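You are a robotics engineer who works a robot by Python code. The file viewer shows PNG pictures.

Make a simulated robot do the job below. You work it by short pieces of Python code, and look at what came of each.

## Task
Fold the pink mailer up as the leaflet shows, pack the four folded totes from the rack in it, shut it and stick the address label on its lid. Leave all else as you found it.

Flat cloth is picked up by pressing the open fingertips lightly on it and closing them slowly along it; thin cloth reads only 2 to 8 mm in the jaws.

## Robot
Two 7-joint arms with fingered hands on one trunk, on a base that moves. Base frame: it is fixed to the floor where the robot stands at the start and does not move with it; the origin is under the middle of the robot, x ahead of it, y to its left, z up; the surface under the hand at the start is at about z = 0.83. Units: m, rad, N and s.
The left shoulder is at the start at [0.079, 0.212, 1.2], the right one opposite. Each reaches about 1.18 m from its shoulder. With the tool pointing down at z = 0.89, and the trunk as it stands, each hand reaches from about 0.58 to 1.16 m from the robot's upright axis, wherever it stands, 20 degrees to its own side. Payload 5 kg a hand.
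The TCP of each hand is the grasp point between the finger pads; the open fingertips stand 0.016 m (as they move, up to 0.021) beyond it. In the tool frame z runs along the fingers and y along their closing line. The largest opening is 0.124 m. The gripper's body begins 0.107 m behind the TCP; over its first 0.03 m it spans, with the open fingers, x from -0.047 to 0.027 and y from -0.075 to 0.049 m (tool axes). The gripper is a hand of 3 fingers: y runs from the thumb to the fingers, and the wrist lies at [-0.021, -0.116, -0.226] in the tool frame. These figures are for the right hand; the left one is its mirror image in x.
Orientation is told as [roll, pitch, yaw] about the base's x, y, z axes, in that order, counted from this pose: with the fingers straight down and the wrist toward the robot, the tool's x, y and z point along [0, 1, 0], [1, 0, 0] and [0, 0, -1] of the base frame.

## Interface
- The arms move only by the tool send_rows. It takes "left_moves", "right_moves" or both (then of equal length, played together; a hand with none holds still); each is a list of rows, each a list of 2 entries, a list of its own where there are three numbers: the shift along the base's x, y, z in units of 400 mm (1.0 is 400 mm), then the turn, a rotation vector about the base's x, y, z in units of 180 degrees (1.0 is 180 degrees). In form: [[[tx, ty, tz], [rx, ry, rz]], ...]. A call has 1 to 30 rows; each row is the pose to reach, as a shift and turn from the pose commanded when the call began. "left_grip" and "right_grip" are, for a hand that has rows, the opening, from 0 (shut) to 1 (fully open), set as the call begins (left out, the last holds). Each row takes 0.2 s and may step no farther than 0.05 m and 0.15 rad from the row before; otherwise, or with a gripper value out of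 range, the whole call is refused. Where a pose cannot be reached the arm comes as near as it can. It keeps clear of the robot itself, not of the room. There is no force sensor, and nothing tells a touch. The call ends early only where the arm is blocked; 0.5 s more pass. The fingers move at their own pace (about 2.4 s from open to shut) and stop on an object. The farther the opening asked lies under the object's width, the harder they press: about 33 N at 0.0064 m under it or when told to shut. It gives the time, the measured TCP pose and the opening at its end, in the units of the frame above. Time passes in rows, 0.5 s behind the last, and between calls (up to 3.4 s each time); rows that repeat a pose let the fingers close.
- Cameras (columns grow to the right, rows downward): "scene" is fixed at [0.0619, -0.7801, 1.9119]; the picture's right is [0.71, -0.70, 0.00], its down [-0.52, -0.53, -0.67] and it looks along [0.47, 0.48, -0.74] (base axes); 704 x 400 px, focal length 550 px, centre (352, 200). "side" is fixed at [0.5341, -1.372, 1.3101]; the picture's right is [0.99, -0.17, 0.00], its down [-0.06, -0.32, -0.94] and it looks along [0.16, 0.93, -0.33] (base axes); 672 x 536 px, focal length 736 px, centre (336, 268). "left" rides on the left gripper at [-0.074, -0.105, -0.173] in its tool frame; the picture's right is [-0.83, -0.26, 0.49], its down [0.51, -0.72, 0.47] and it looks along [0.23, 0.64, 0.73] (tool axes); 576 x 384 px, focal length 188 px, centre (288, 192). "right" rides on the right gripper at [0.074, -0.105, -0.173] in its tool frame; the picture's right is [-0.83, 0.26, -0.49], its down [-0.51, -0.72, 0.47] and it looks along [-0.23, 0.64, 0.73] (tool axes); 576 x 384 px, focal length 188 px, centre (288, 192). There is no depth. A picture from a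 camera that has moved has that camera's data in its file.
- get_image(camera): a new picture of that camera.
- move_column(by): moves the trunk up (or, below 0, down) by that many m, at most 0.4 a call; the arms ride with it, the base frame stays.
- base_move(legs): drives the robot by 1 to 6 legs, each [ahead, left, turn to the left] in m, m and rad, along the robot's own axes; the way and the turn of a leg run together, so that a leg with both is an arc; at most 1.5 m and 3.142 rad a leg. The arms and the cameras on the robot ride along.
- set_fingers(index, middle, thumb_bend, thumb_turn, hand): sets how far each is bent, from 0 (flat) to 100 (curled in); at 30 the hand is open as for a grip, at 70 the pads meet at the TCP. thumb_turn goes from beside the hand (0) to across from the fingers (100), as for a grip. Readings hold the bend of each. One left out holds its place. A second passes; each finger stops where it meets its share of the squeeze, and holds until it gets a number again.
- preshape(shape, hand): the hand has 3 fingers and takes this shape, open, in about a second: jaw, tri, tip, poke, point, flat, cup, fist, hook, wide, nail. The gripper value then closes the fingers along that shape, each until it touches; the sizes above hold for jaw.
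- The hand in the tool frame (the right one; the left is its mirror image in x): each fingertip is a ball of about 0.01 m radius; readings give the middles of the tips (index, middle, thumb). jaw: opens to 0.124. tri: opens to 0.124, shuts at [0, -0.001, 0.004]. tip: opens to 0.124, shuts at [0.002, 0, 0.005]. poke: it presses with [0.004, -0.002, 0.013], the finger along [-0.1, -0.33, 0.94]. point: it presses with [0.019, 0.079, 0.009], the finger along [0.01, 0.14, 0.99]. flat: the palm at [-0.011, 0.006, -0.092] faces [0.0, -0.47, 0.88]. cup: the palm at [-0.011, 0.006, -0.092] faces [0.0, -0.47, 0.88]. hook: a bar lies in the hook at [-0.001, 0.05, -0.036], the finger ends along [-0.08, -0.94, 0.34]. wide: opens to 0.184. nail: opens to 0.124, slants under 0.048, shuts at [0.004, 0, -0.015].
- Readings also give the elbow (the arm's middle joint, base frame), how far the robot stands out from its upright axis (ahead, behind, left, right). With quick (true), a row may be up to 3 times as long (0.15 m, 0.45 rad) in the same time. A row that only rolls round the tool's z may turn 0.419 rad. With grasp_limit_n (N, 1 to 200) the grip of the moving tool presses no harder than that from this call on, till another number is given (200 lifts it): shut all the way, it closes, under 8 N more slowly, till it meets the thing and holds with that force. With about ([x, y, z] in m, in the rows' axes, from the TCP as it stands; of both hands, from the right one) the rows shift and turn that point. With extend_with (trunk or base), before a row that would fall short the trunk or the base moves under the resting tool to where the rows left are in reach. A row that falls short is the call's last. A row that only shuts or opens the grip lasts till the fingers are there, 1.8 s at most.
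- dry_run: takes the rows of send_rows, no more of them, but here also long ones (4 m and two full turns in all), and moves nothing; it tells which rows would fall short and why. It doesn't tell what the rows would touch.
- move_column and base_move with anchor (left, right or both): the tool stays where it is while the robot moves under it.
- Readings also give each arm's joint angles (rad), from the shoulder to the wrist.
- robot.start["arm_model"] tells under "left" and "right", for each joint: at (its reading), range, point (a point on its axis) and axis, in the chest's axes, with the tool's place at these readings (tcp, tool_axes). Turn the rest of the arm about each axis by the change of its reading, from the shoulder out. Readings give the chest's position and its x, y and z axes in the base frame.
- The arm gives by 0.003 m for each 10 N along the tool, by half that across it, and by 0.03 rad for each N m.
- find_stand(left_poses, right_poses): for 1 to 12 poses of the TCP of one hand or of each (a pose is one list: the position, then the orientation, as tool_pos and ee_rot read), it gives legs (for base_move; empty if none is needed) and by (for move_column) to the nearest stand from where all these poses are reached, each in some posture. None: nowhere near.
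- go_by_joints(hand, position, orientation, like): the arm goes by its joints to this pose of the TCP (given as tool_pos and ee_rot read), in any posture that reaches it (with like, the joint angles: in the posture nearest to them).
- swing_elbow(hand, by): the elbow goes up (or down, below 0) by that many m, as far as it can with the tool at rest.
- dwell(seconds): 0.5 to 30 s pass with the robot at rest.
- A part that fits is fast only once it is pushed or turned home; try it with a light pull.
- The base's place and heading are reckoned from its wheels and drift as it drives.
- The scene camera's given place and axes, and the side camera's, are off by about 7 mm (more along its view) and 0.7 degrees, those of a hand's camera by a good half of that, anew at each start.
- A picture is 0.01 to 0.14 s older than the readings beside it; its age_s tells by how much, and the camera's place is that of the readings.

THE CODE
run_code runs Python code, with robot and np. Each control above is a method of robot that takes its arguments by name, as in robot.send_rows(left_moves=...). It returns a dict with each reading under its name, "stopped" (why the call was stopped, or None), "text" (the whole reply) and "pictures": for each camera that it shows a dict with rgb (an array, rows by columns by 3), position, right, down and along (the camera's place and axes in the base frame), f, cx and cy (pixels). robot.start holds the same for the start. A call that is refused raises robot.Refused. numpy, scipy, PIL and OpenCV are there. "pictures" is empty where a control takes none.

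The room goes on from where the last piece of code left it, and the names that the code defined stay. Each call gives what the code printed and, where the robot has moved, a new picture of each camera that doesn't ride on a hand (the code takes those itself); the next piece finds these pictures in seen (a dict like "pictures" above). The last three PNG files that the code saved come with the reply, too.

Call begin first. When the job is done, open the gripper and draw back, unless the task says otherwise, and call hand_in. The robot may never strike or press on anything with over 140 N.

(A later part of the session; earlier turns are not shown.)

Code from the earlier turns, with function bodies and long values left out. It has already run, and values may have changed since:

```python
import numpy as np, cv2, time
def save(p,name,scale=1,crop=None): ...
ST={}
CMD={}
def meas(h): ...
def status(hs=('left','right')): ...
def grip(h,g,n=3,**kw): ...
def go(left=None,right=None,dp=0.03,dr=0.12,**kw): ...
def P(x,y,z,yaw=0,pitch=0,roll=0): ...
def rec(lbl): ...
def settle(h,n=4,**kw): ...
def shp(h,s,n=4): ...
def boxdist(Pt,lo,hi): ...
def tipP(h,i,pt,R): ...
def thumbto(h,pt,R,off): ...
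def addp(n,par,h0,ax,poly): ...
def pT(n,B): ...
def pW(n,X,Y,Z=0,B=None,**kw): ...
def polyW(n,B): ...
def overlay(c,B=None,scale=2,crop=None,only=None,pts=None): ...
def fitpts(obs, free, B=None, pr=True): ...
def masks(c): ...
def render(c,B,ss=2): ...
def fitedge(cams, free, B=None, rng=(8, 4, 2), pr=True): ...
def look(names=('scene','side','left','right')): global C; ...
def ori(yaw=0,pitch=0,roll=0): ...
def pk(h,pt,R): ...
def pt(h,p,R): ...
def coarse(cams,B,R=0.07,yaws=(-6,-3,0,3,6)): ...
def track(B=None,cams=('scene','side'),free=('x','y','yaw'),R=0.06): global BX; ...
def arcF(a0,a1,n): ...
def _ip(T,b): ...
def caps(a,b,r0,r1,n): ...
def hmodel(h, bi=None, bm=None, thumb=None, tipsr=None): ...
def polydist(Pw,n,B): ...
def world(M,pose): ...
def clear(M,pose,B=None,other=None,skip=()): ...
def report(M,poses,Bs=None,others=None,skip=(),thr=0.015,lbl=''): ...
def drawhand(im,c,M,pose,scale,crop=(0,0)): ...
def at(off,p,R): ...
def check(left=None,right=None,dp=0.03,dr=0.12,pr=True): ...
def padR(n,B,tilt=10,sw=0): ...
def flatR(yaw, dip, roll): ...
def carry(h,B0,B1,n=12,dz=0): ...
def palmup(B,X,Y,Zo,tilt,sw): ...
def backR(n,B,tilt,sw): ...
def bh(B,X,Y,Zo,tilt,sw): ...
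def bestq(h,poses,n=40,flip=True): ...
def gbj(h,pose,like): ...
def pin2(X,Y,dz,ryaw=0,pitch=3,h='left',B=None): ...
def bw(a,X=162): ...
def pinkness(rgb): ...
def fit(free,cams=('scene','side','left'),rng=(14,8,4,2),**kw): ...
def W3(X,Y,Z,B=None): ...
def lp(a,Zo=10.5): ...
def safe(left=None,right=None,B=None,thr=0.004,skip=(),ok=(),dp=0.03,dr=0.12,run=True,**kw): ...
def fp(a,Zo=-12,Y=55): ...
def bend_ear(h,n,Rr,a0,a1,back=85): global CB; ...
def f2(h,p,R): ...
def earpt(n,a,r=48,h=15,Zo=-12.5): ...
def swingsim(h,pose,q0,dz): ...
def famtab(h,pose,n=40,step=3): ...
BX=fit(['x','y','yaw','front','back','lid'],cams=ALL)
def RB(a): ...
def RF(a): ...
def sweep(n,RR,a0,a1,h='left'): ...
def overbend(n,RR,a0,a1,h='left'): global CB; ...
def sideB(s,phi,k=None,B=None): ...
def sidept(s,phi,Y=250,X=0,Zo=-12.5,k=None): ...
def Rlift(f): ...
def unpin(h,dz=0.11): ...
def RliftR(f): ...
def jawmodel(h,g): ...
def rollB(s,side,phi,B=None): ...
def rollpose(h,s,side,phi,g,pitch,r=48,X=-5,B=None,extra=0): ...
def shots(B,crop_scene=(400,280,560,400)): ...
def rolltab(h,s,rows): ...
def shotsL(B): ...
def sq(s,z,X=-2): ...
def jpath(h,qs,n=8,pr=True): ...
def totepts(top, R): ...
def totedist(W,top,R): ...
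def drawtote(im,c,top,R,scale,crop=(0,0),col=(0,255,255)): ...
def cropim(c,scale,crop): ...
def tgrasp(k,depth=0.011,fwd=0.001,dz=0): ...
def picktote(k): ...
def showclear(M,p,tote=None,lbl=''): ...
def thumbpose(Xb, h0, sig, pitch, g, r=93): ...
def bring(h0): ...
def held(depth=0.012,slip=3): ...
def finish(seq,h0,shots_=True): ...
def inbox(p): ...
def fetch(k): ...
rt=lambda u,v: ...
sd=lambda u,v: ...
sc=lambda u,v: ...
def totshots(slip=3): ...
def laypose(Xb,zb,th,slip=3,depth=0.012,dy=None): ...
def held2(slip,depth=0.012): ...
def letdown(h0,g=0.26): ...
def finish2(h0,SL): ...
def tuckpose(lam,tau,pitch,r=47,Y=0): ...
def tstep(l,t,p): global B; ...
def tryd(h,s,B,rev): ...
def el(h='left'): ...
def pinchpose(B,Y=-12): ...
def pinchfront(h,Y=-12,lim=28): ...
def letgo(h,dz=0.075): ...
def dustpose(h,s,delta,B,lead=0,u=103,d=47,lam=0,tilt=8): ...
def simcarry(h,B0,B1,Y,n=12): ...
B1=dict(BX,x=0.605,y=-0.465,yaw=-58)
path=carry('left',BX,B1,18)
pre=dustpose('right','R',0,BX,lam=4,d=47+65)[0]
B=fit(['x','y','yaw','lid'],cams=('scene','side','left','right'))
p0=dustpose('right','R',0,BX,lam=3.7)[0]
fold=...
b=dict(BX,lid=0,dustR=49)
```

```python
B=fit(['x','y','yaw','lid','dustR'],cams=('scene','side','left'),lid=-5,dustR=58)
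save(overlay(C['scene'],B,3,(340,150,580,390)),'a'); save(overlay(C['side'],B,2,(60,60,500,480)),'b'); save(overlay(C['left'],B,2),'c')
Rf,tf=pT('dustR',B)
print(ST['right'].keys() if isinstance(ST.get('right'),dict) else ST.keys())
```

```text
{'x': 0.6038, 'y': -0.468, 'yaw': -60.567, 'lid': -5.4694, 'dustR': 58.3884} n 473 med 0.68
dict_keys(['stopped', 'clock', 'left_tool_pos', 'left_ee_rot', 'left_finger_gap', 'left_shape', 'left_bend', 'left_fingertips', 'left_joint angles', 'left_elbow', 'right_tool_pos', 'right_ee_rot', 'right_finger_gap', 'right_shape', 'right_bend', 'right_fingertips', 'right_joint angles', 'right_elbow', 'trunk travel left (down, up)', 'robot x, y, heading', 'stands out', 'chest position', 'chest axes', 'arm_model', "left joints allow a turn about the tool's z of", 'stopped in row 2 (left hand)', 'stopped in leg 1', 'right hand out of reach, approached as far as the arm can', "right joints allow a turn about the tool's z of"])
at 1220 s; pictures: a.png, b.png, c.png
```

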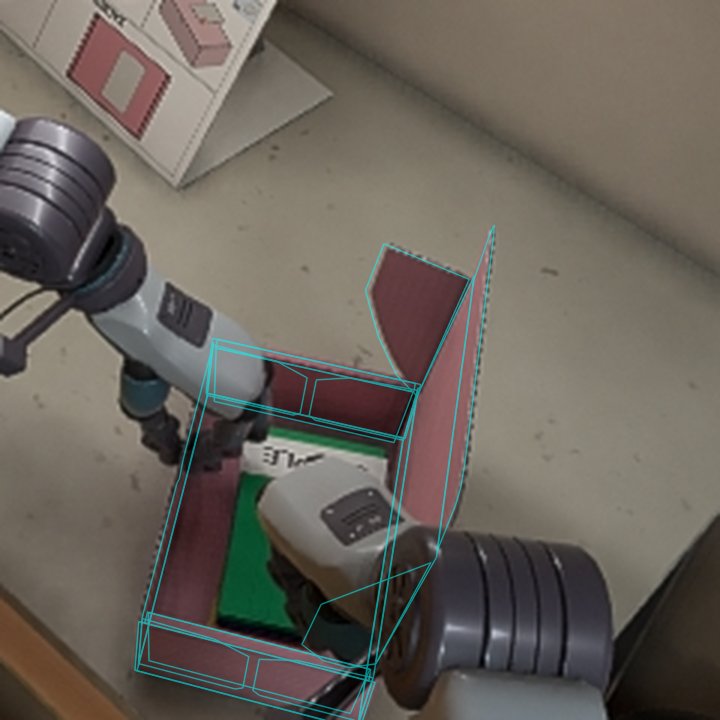

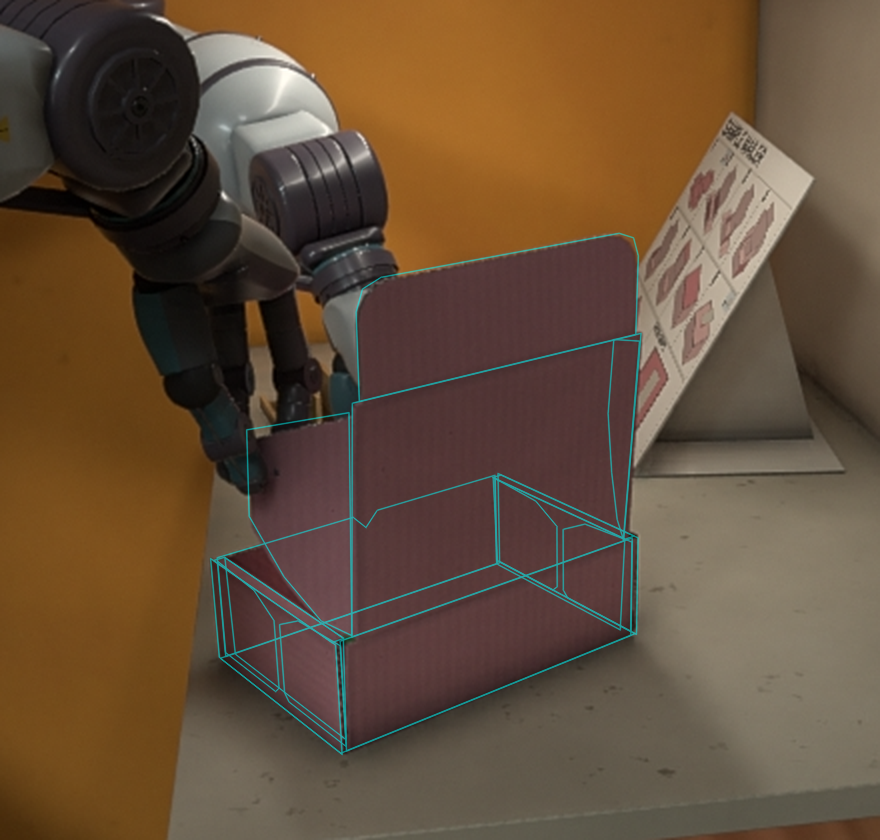

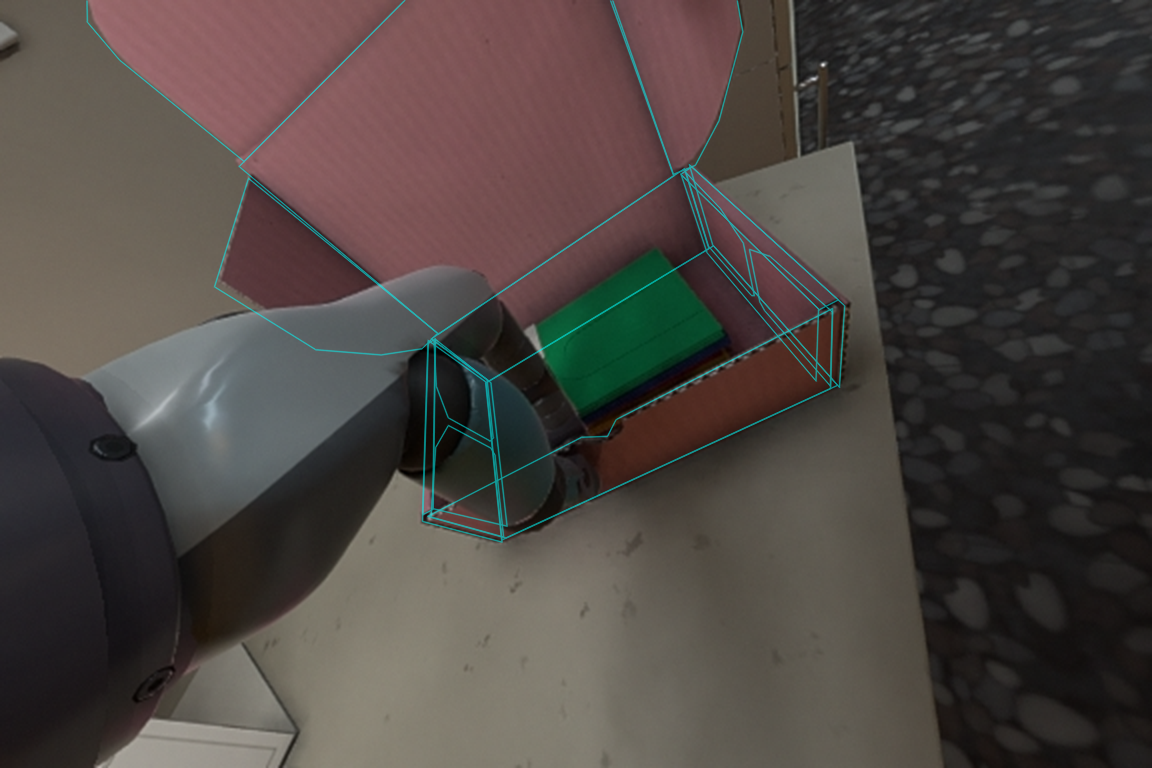

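```python
BX.update(dict(B,lid=0))
pz=dustpose('right','R',36,BX,lam=0,d=58)[0]
go(right=[pz],dp=0.008,dr=0.06,hold=1)
grip('right',0.28)
look(); B=fit(['x','y','yaw','lid','dustR'],cams=('scene','side','left'),lid=1,dustR=32)
save(overlay(C['scene'],B,3,(340,150,580,390)),'a'); save(overlay(C['side'],B,2,(60,60,500,480)),'b'); save(overlay(C['left'],B,2),'c')
```

```text
{'x': 0.6012, 'y': -0.4686, 'yaw': -61.5415, 'lid': -4.6232, 'dustR': 19.261} n 402 med 0.49
at 1224 s; pictures: scene, side, a.png, b.png, c.png
```

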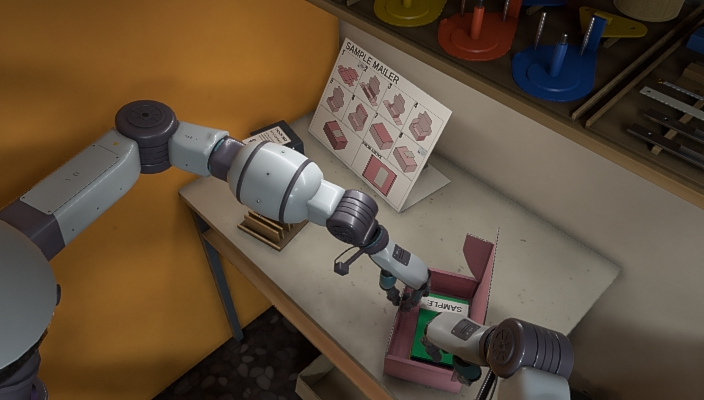

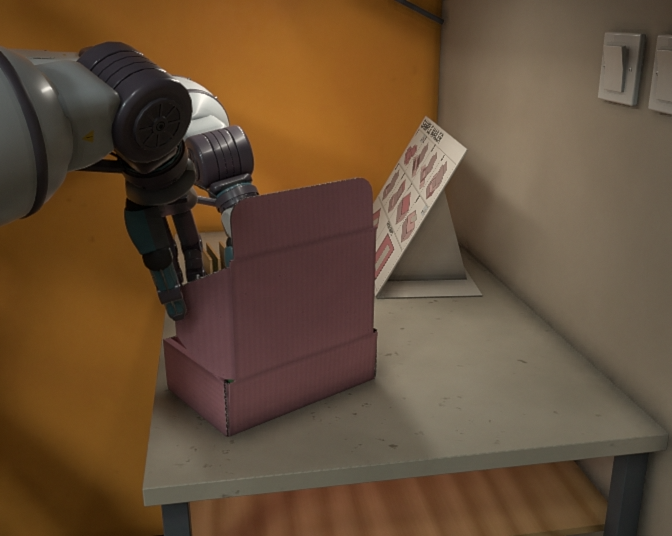

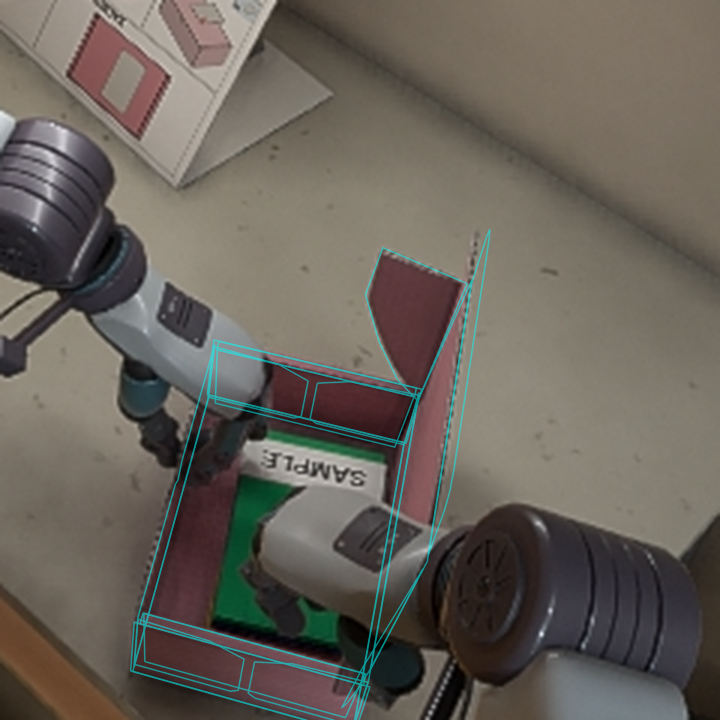

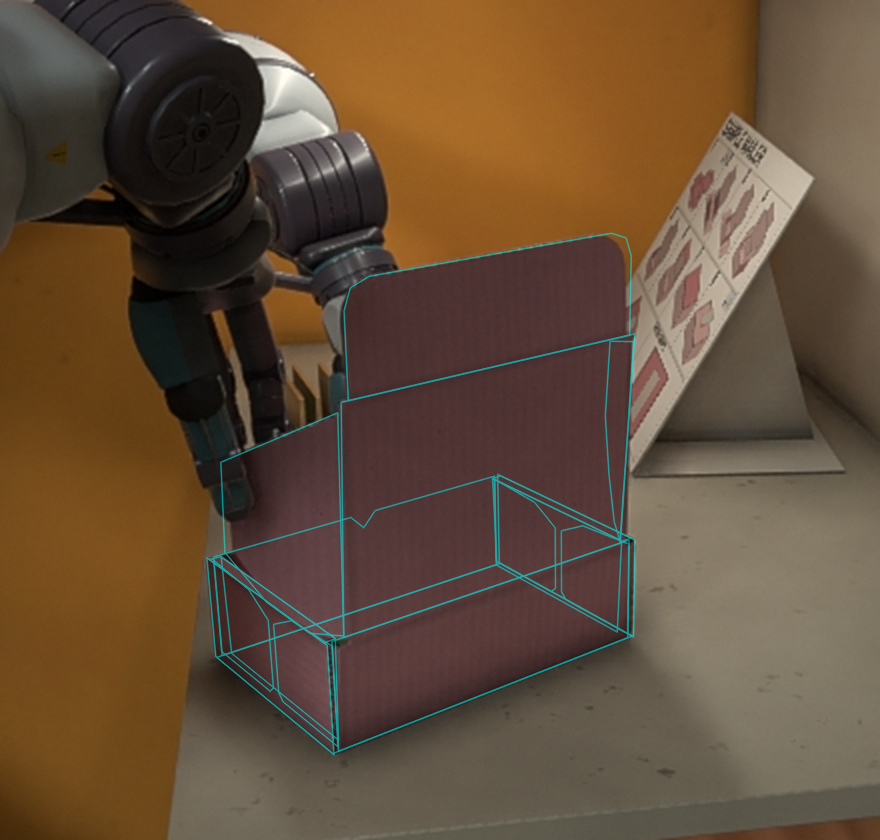

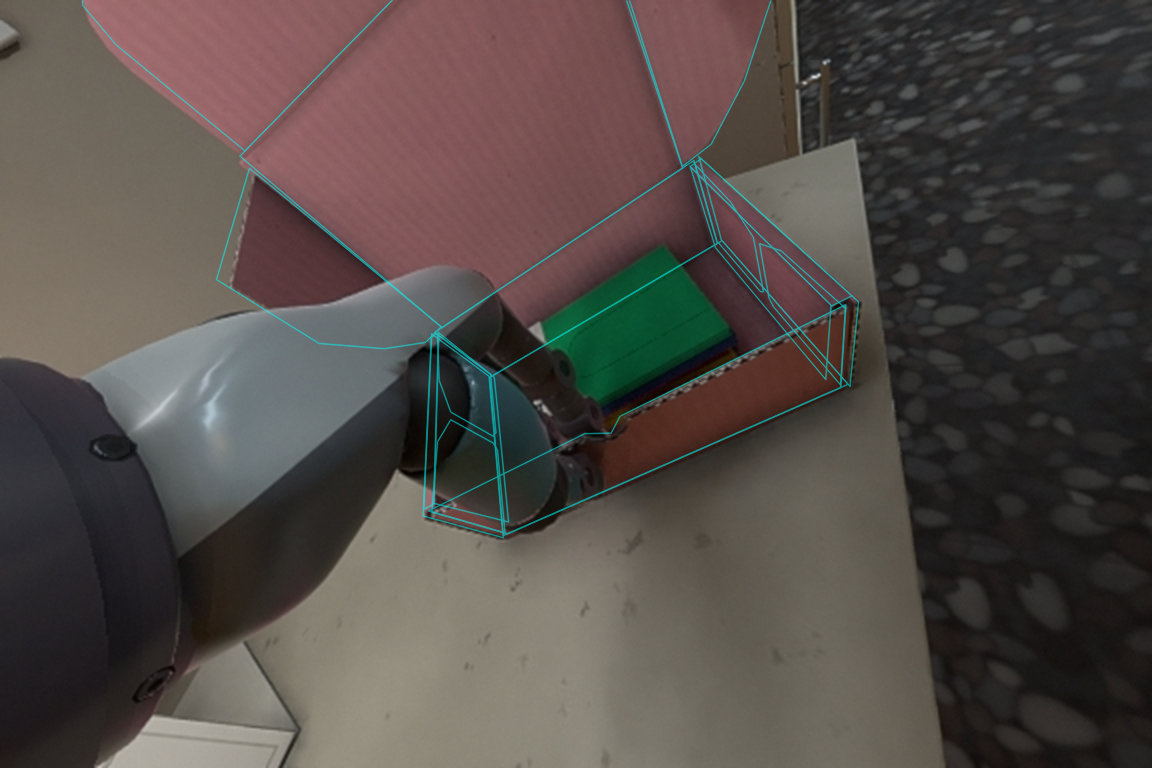

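```python
status()
print(np.round(ST['left_fingertips'],4)); 
pl,Rl=meas('left'); print([inbox(pl+Rl@np.array(t)).round(1) for t in ST['left_fingertips']], [inbox(np.array(t)).round(1) for t in ST['left_fingertips']])
B=fit(['x','y','yaw','lid','dustR','tuck','dustL'],cams=('scene','side','left'),lid=-2,dustR=30)
save(overlay(C['scene'],B,3,(340,150,580,390)),'a'); save(overlay(C['side'],B,2,(60,60,500,480)),'b'); save(C['left'],'c',3,(200,60,480,300))
```

```text
left p [ 0.59   -0.3878  0.8857] rpy [ -0.2   0.2 -58. ] err mm [ 1.7 -0.3  1.2] deg [0.  0.3 0. ] gap 0.0 bend [71.0, 70.0, 69.0, 100.0]
    q [1.988, 0.468, -1.723, 1.655, 1.332, -0.764, 0.272] elbow [0.3537, 0.1116, 1.1926]
right p [ 0.4906 -0.5821  1.0117] rpy [-7.7  0.2 83.6] err mm [ 2.6 -0.9 -0.5] deg [-0.2  0.3  0.2] gap 0.0355 bend [58.0, 58.0, 59.0, 100.0]
    q [1.843, 1.244, -1.29, 1.913, 1.934, -1.141, -0.92] elbow [0.0989, -0.9364, 1.2004]
[[-0.0138  0.0048  0.0038]
 [ 0.015   0.0069  0.0052]
 [-0.0014 -0.0108  0.0033]]
[array([-71.2,  13.8,  49.9]), array([-70.4,  42.6,  48.4]), array([-87.3,  25.5,  50.4])] [array([-715.2, -305.6, -828.2]), array([-702.9, -279.5, -826.8]), array([-695.6, -302.5, -828.7])]
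{'x': 0.6012, 'y': -0.4685, 'yaw': -61.4136, 'lid': -3.8794, 'dustR': 18.193, 'tuck': 0.369, 'dustL': 55.7315} n 399 med 0.39
at 1224 s; pictures: a.png, b.png, c.png
```

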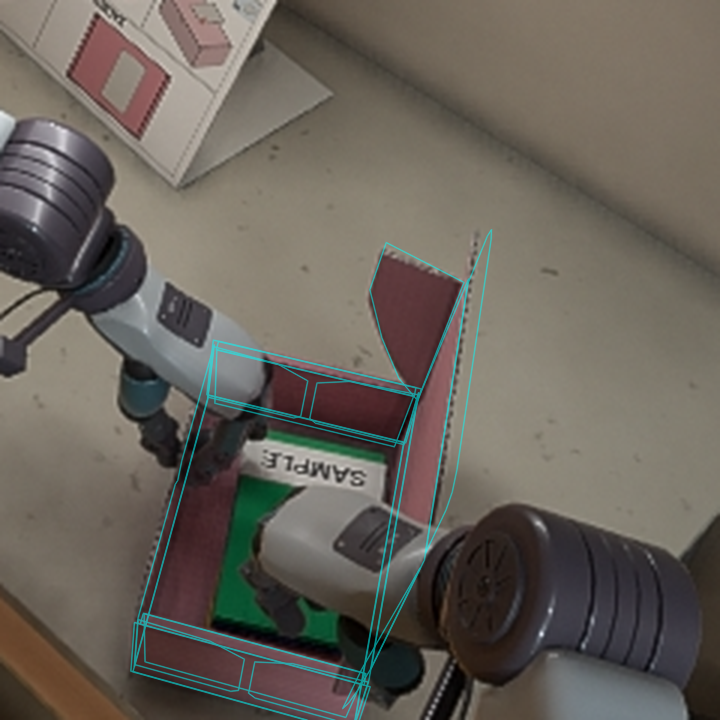

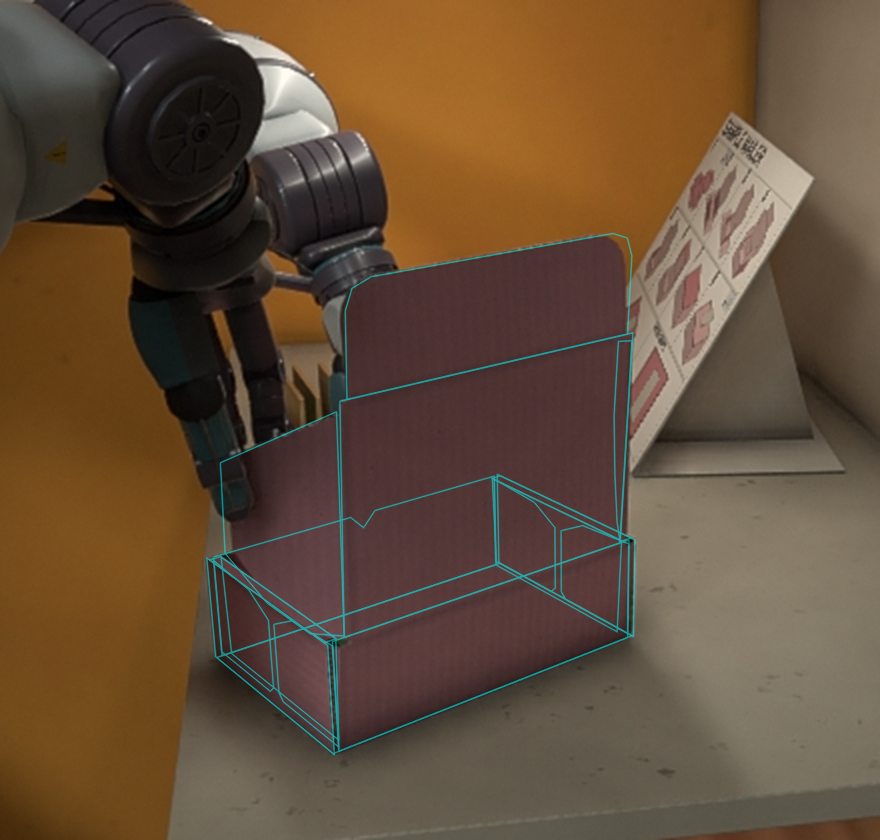

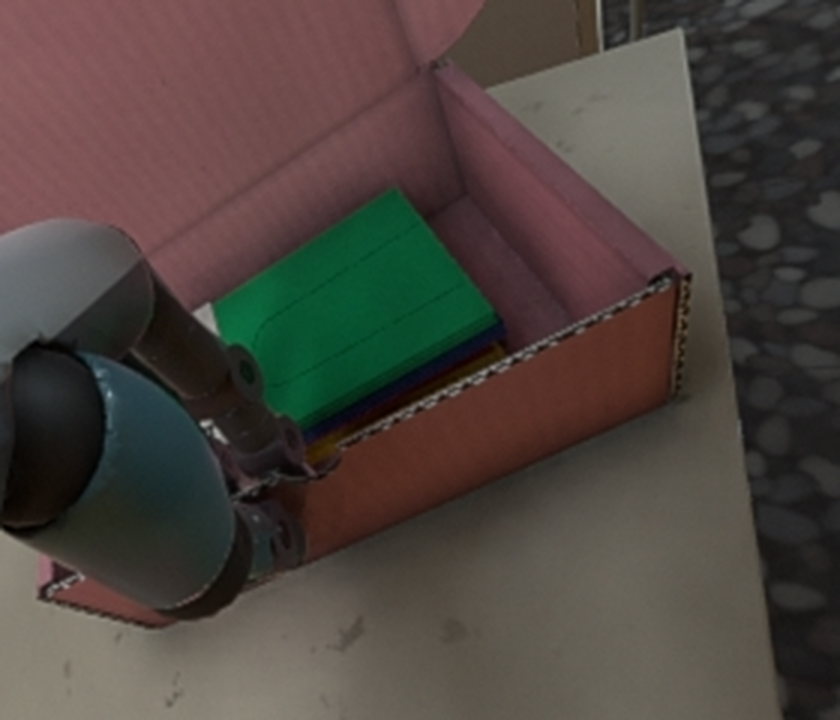

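```python
BX.update(x=B['x'],y=B['y'],yaw=B['yaw'],lid=-2.5,dustR=25,dustL=62,tuck=4)
p0=dustpose('right','R',25,BX,lam=-2.5,d=40,u=100)[0]
for a in (25,60,98):
    pz,b=dustpose('right','R',a,BX,lam=-1,lead=5,d=40,u=100)
    print(a,{k:(round(v[0]*1000),str(v[1])) for k,v in clear(jawmodel('right',0)[0],pz,b,(hmodel('left'),meas('left'))).items() if v[0]<0.03})
go(right=[p0],dp=0.006,dr=0.06,hold=1)
grip('right',0,grasp_limit_n=200)
status()
fold=[dustpose('right','R',a,BX,lam=np.interp(a,[25,45],[-2.5,-1]),lead=np.interp(a,[25,45],[0,5]),d=40,u=100)[0] for a in np.linspace(25,98,12)[1:]]
go(right=fold[:5],dp=0.01,dr=0.06,hold=1)
status(); look()
b=dict(BX,lid=-1,dustR=58)
save(overlay(C['scene'],b,3,(340,150,580,390)),'a'); save(overlay(C['side'],b,2,(60,60,500,480)),'b'); save(overlay(C['left'],b,2),'c')
```

```text
25 {'lid': (17, 'mtip'), 'tuck': (29, 'palm'), 'dustR': (-2, 'mtip')}
60 {'lid': (17, 'mtip'), 'tuck': (24, 'palm'), 'dustR': (-2, 'mtip')}
98 {'lid': (11, 'm1'), 'tuck': (11, 'm1'), 'dustR': (-2, 'mtip')}
left p [ 0.5897 -0.3881  0.8858] rpy [ -0.2   0.2 -58. ] err mm [ 1.4 -0.6  1.3] deg [0.  0.3 0. ] gap 0.0 bend [71.0, 71.0, 69.0, 100.0]
    q [1.988, 0.468, -1.723, 1.655, 1.333, -0.764, 0.267] elbow [0.3537, 0.1116, 1.1926]
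right p [ 0.5052 -0.5952  1.0095] rpy [-7.6  0.3 93.7] err mm [ 1.7 -0.8 -0.3] deg [-0.3  0.4  0.1] gap 0.0001 bend [71.0, 71.0, 69.0, 100.0]
    q [1.831, 1.192, -1.269, 1.799, 2.019, -1.26, -1.145] elbow [0.1143, -0.9273, 1.1919]
left p [ 0.5899 -0.3878  0.8856] rpy [ -0.3   0.1 -58. ] err mm [ 1.6 -0.3  1.1] deg [-0.1  0.3  0.1] gap 0.0 bend [71.0, 70.0, 69.0, 100.0]
    q [1.991, 0.469, -1.723, 1.658, 1.328, -0.764, 0.274] elbow [0.3576, 0.1178, 1.1922]
right p [ 0.5076 -0.5686  1.0093] rpy [-7.6 -0.6 55.9] err mm [ 0.3 -0.5 -0.5] deg [0.1 0.4 0.4] gap 0.0001 bend [71.0, 70.0, 69.0, 100.0]
    q [1.869, 1.262, -1.33, 2.03, 1.58, -0.983, -0.274] elbow [0.0903, -0.9392, 1.2034]
at 1230 s; pictures: scene, side, a.png, b.png, c.png
```

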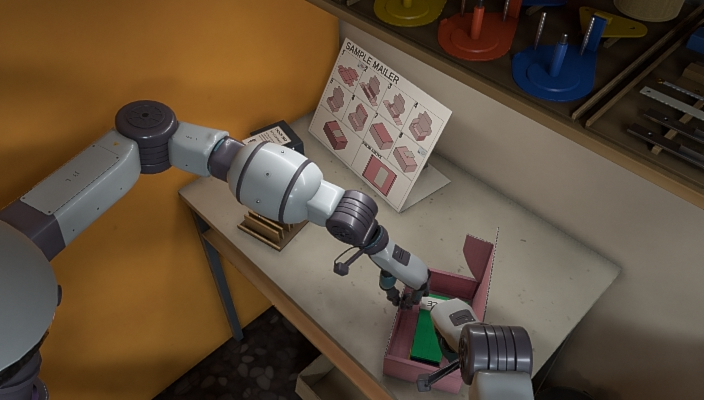

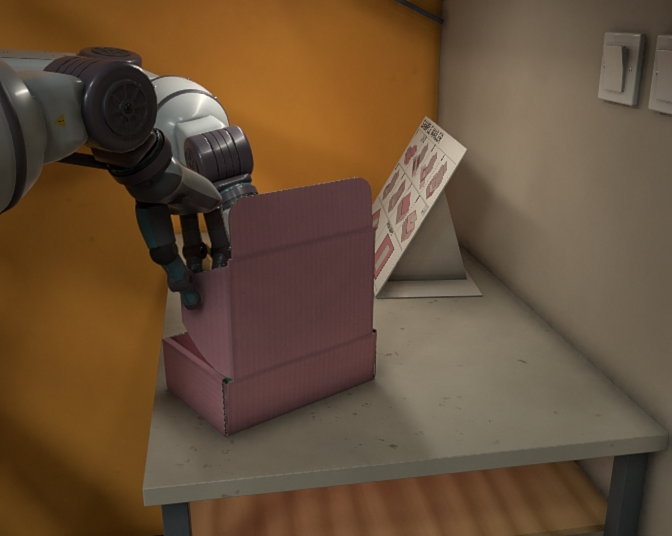

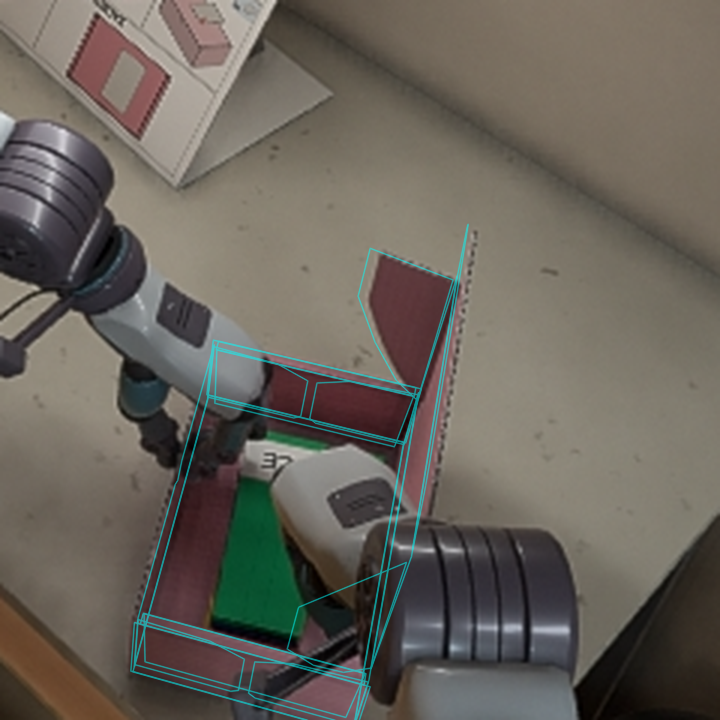

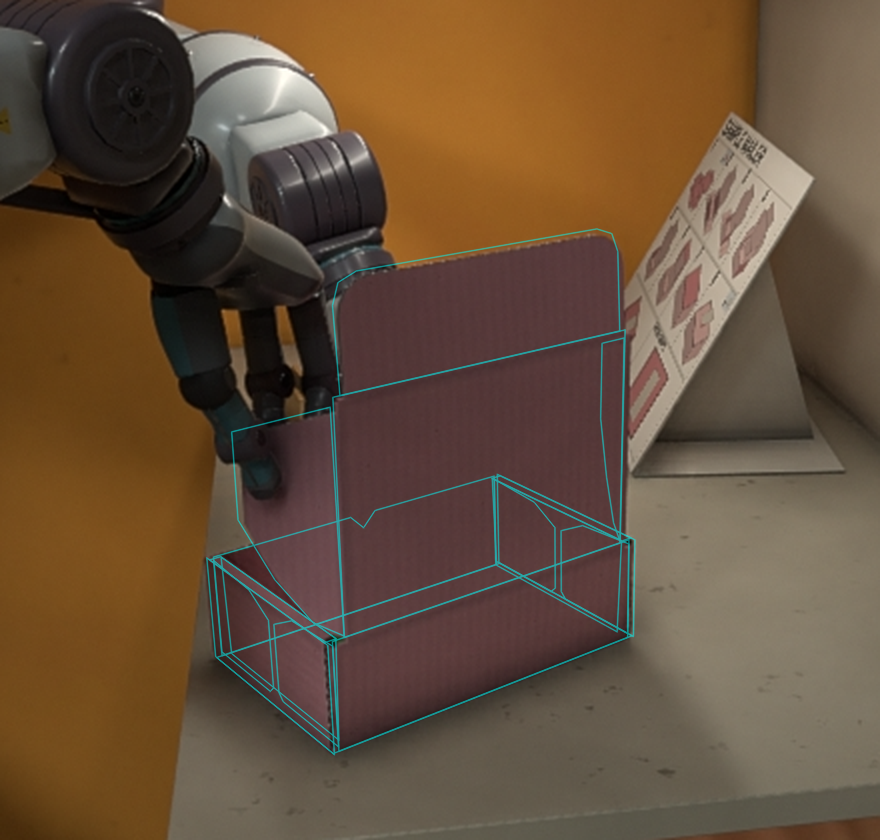

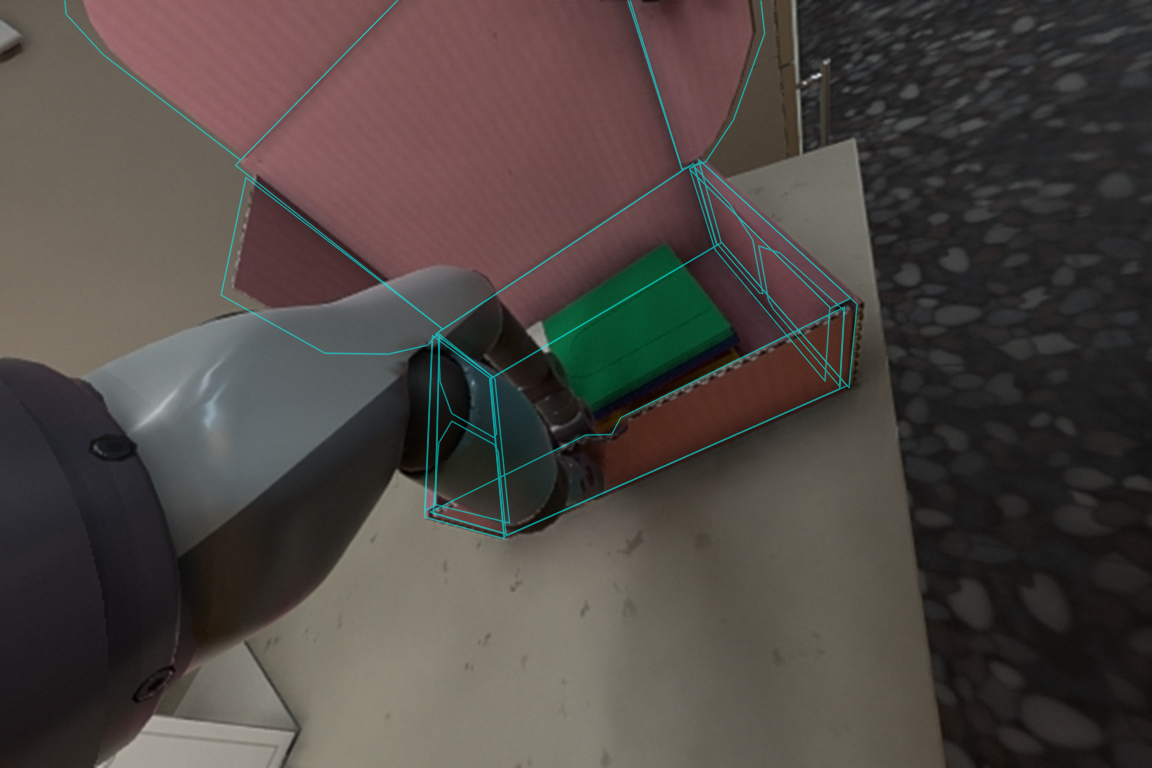

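```python
go(right=fold[5:],dp=0.01,dr=0.06,hold=2)
status(); look()
B=fit(['x','y','yaw','lid','dustR'],cams=('scene','side','left'),lid=-2.5,dustR=98)
save(overlay(C['scene'],B,3,(340,150,580,390)),'a'); save(overlay(C['side'],B,2,(60,60,500,480)),'b'); save(overlay(C['left'],B,2),'c')
```

```text
left p [ 0.5903 -0.3876  0.8854] rpy [ -0.2   0.1 -57.7] err mm [ 2.  -0.1  0.9] deg [-0.   0.2  0.3] gap 0.0 bend [71.0, 71.0, 69.0, 100.0]
    q [1.991, 0.469, -1.721, 1.658, 1.326, -0.766, 0.281] elbow [0.3576, 0.1178, 1.1922]
right p [ 0.5305 -0.5495  1.0098] rpy [-7.6 -0.2 15.9] err mm [ 1.6 -0.6 -0.1] deg [0.3 0.6 0.3] gap 0.0001 bend [71.0, 70.0, 69.0, 100.0]
    q [1.894, 1.154, -1.354, 2.135, 1.03, -1.239, 0.714] elbow [0.1376, -0.9132, 1.1967]
{'x': 0.5989, 'y': -0.4684, 'yaw': -62.9248, 'lid': -4.7357, 'dustR': 100.5722} n 409 med 0.51
at 1233 s; pictures: scene, side, a.png, b.png, c.png
```

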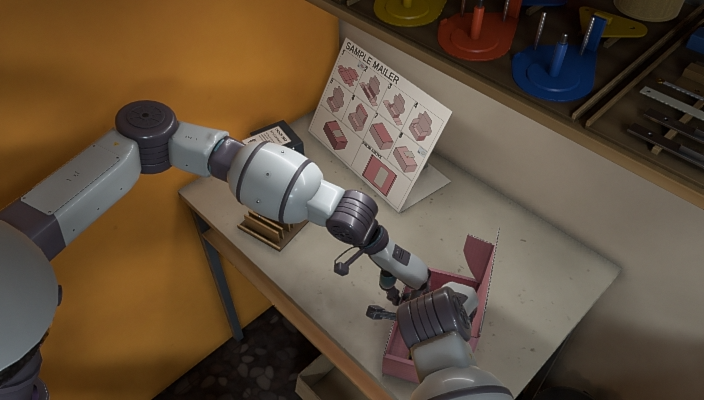

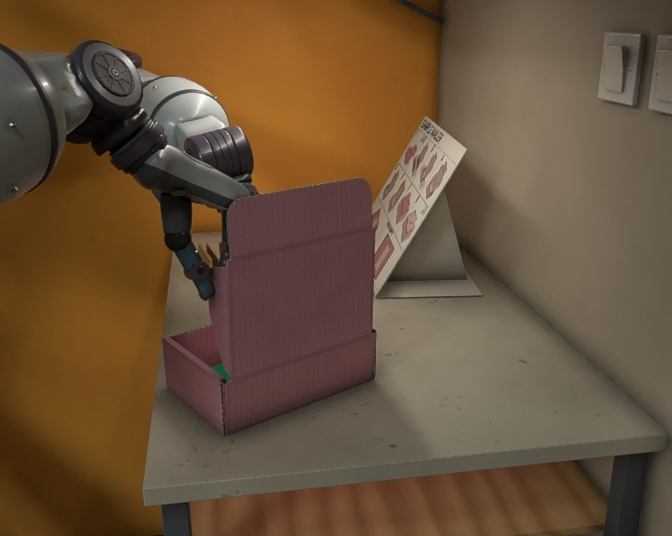

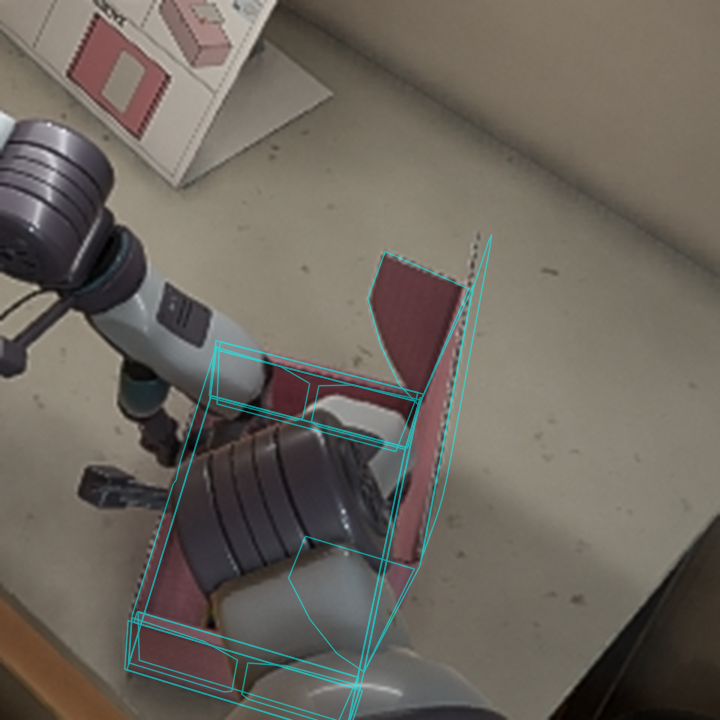

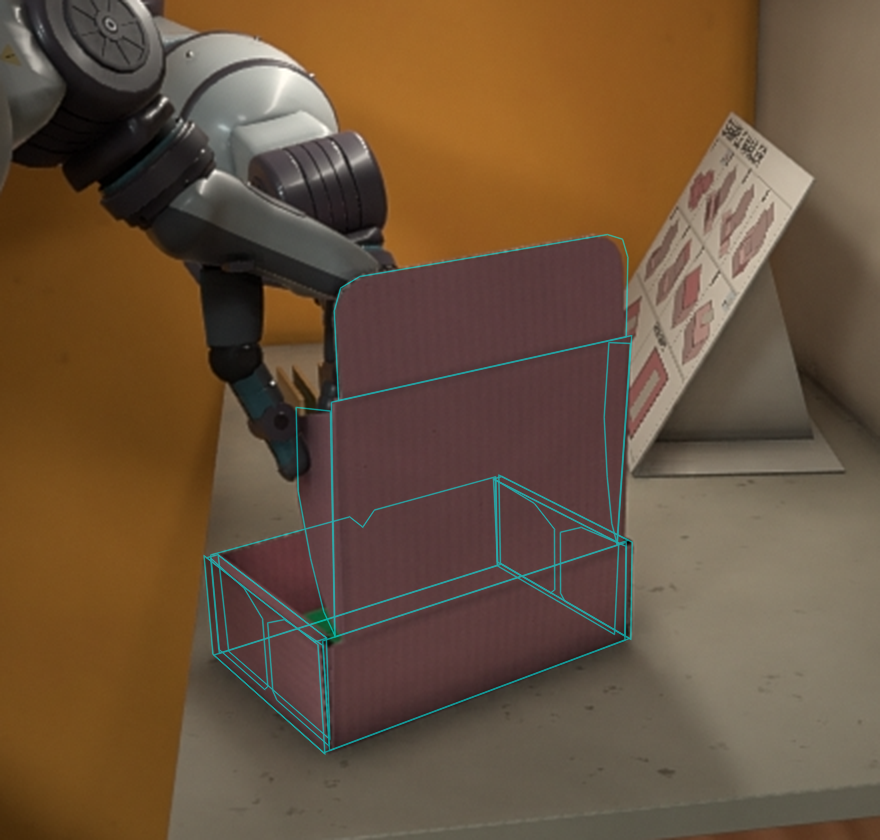

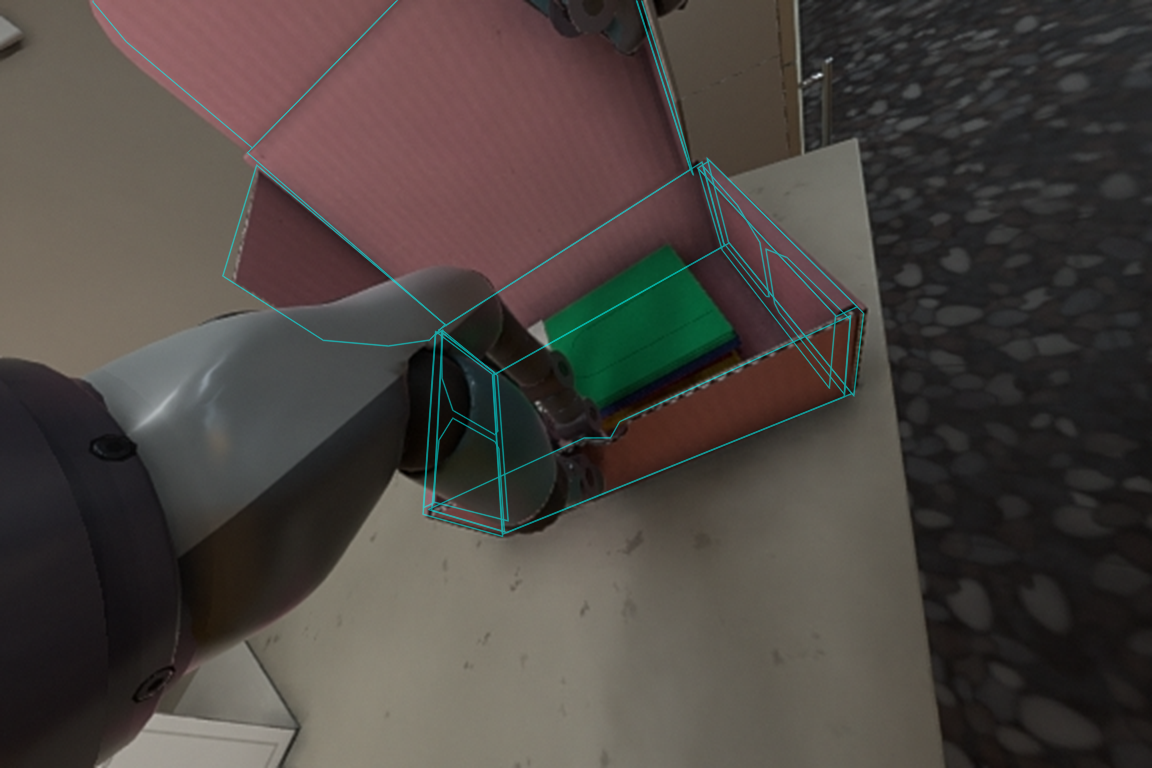

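```python
back=[dustpose('right','R',a,BX,lam=-1,lead=np.interp(a,[62,98],[0,5]),d=40,u=100)[0] for a in np.linspace(98,62,7)[1:]]
go(right=back,dp=0.01,dr=0.08,hold=1)
grip('right',0.28)
BX.update(x=0.5995,y=-0.4684,yaw=-62.5,lid=-2,dustR=63)
p,R=CMD['right']
out=dustpose('right','R',62,BX,lam=-1,d=105,u=110)[0]
safe(right=[out,P(0.42,-0.64,1.06,60,0,0),P(0.44,-0.75,1.08,50,0,0)],dp=0.02)
look(); B=fit(['x','y','yaw','lid','dustR','dustL','tuck'],cams=('scene','side','left','right'))
save(overlay(C['scene'],B,3,(340,150,580,390)),'a'); save(overlay(C['side'],B,2,(60,60,500,480)),'b'); save(overlay(C['right'],B,2),'c')
```

```text
right dustR 6(mtip@8)
{'x': 0.6001, 'y': -0.4693, 'yaw': -61.1241, 'lid': -3.7983, 'dustR': 65.077, 'dustL': 55.3786, 'tuck': 5.5583} n 784 med 0.44
at 1243 s; pictures: scene, side, a.png, b.png, c.png
```

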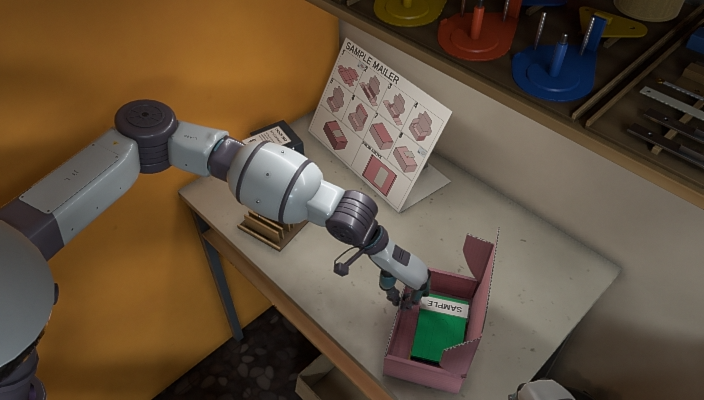

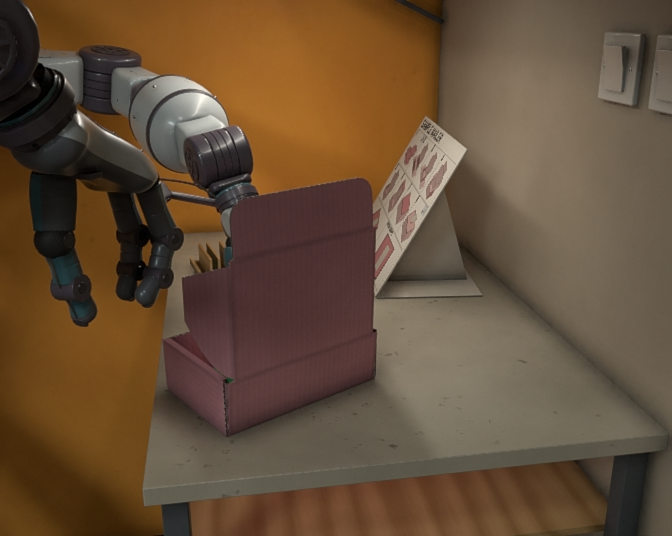

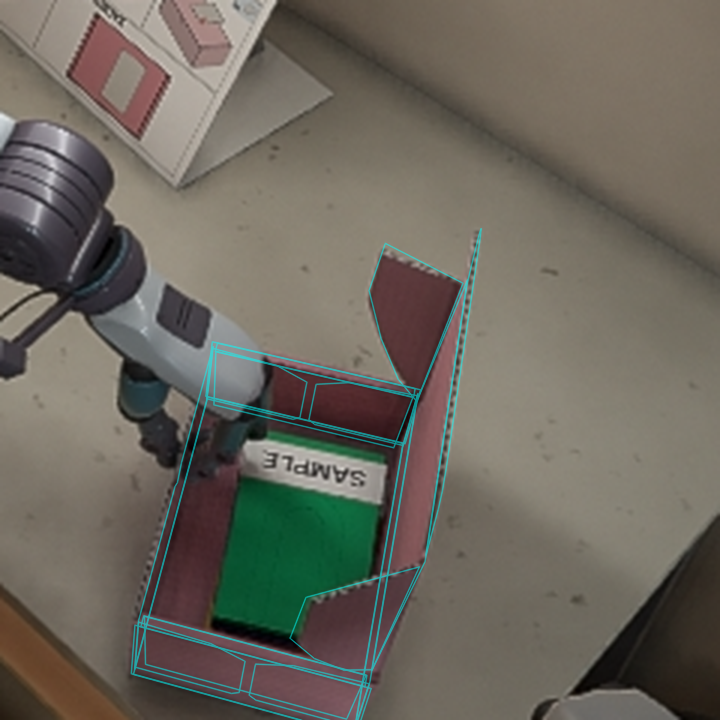

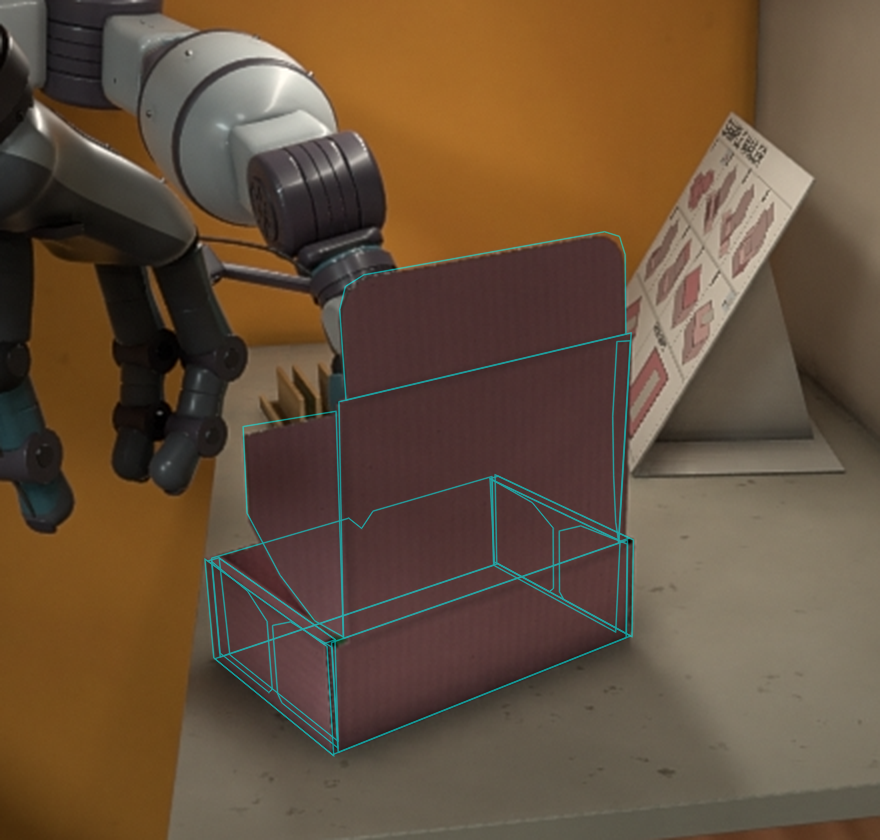

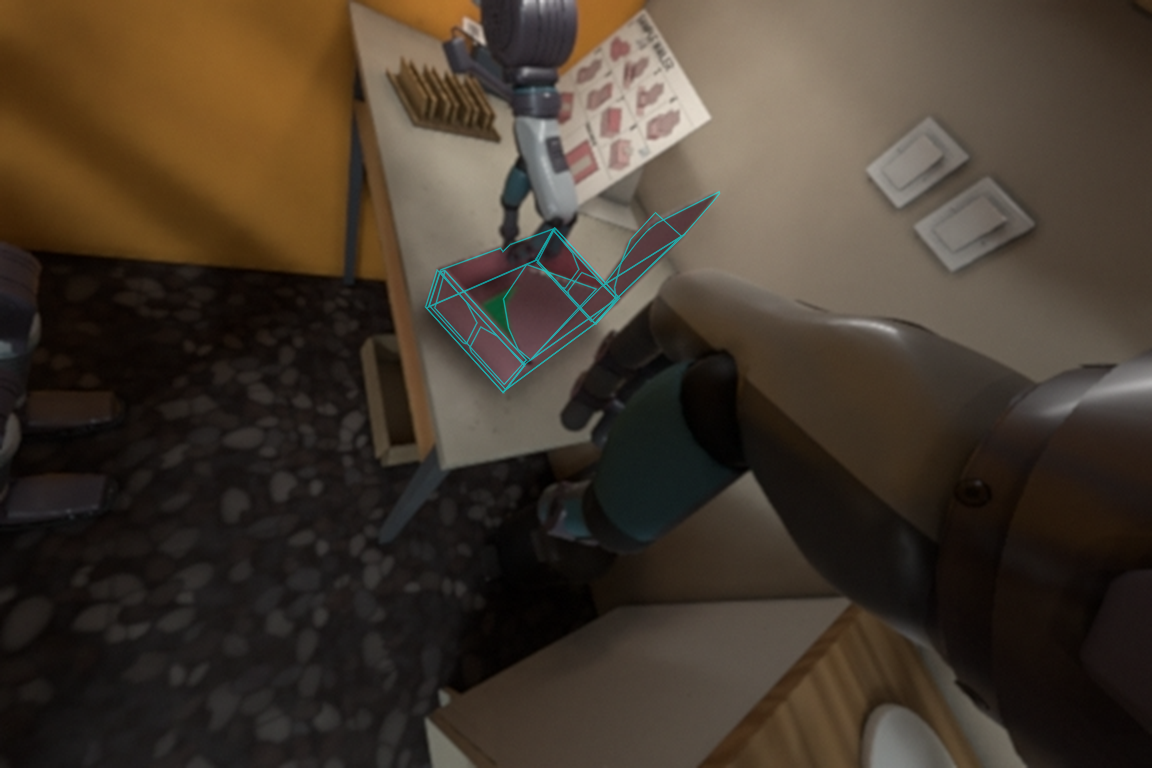

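```python
BX.update(x=B['x'],y=B['y'],yaw=-61.3,lid=-3,dustR=64,dustL=61,tuck=4)
for (x,y,yw) in ((0.62,-0.47,30),(0.64,-0.47,33),(0.63,-0.45,30)):
    B1=dict(BX,x=x,y=y,yaw=yw); print('---',x,y,yw)
    check(left=carry('left',BX,B1,20))
# rim vs wall top
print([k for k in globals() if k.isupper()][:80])
```

```text
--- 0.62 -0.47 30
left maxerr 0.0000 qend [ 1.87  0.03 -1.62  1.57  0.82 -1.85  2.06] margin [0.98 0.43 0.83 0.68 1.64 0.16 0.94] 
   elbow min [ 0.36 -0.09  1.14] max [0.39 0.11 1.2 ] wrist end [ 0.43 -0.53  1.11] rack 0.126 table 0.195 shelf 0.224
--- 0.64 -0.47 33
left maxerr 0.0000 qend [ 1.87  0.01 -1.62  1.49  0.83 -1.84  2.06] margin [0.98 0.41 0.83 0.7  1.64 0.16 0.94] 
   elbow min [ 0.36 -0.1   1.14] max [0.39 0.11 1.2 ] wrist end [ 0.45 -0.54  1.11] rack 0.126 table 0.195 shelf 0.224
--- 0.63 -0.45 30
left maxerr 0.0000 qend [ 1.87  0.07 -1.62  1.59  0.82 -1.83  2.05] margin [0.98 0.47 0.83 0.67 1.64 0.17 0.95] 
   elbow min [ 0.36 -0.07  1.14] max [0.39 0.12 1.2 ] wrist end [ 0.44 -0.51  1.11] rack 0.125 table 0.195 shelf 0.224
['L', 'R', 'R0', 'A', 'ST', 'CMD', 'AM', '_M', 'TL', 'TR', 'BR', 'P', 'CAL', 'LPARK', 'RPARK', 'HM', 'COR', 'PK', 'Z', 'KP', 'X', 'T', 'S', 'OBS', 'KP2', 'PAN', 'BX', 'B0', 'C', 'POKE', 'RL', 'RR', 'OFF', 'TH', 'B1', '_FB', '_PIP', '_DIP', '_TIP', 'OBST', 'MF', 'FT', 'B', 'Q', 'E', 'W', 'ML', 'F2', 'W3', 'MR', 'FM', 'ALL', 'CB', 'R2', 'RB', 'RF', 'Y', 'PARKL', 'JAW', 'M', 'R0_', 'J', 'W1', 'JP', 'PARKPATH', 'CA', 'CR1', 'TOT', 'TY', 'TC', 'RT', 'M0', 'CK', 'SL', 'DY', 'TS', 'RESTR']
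at 1243 s; pictures: none, as the robot has not moved
```

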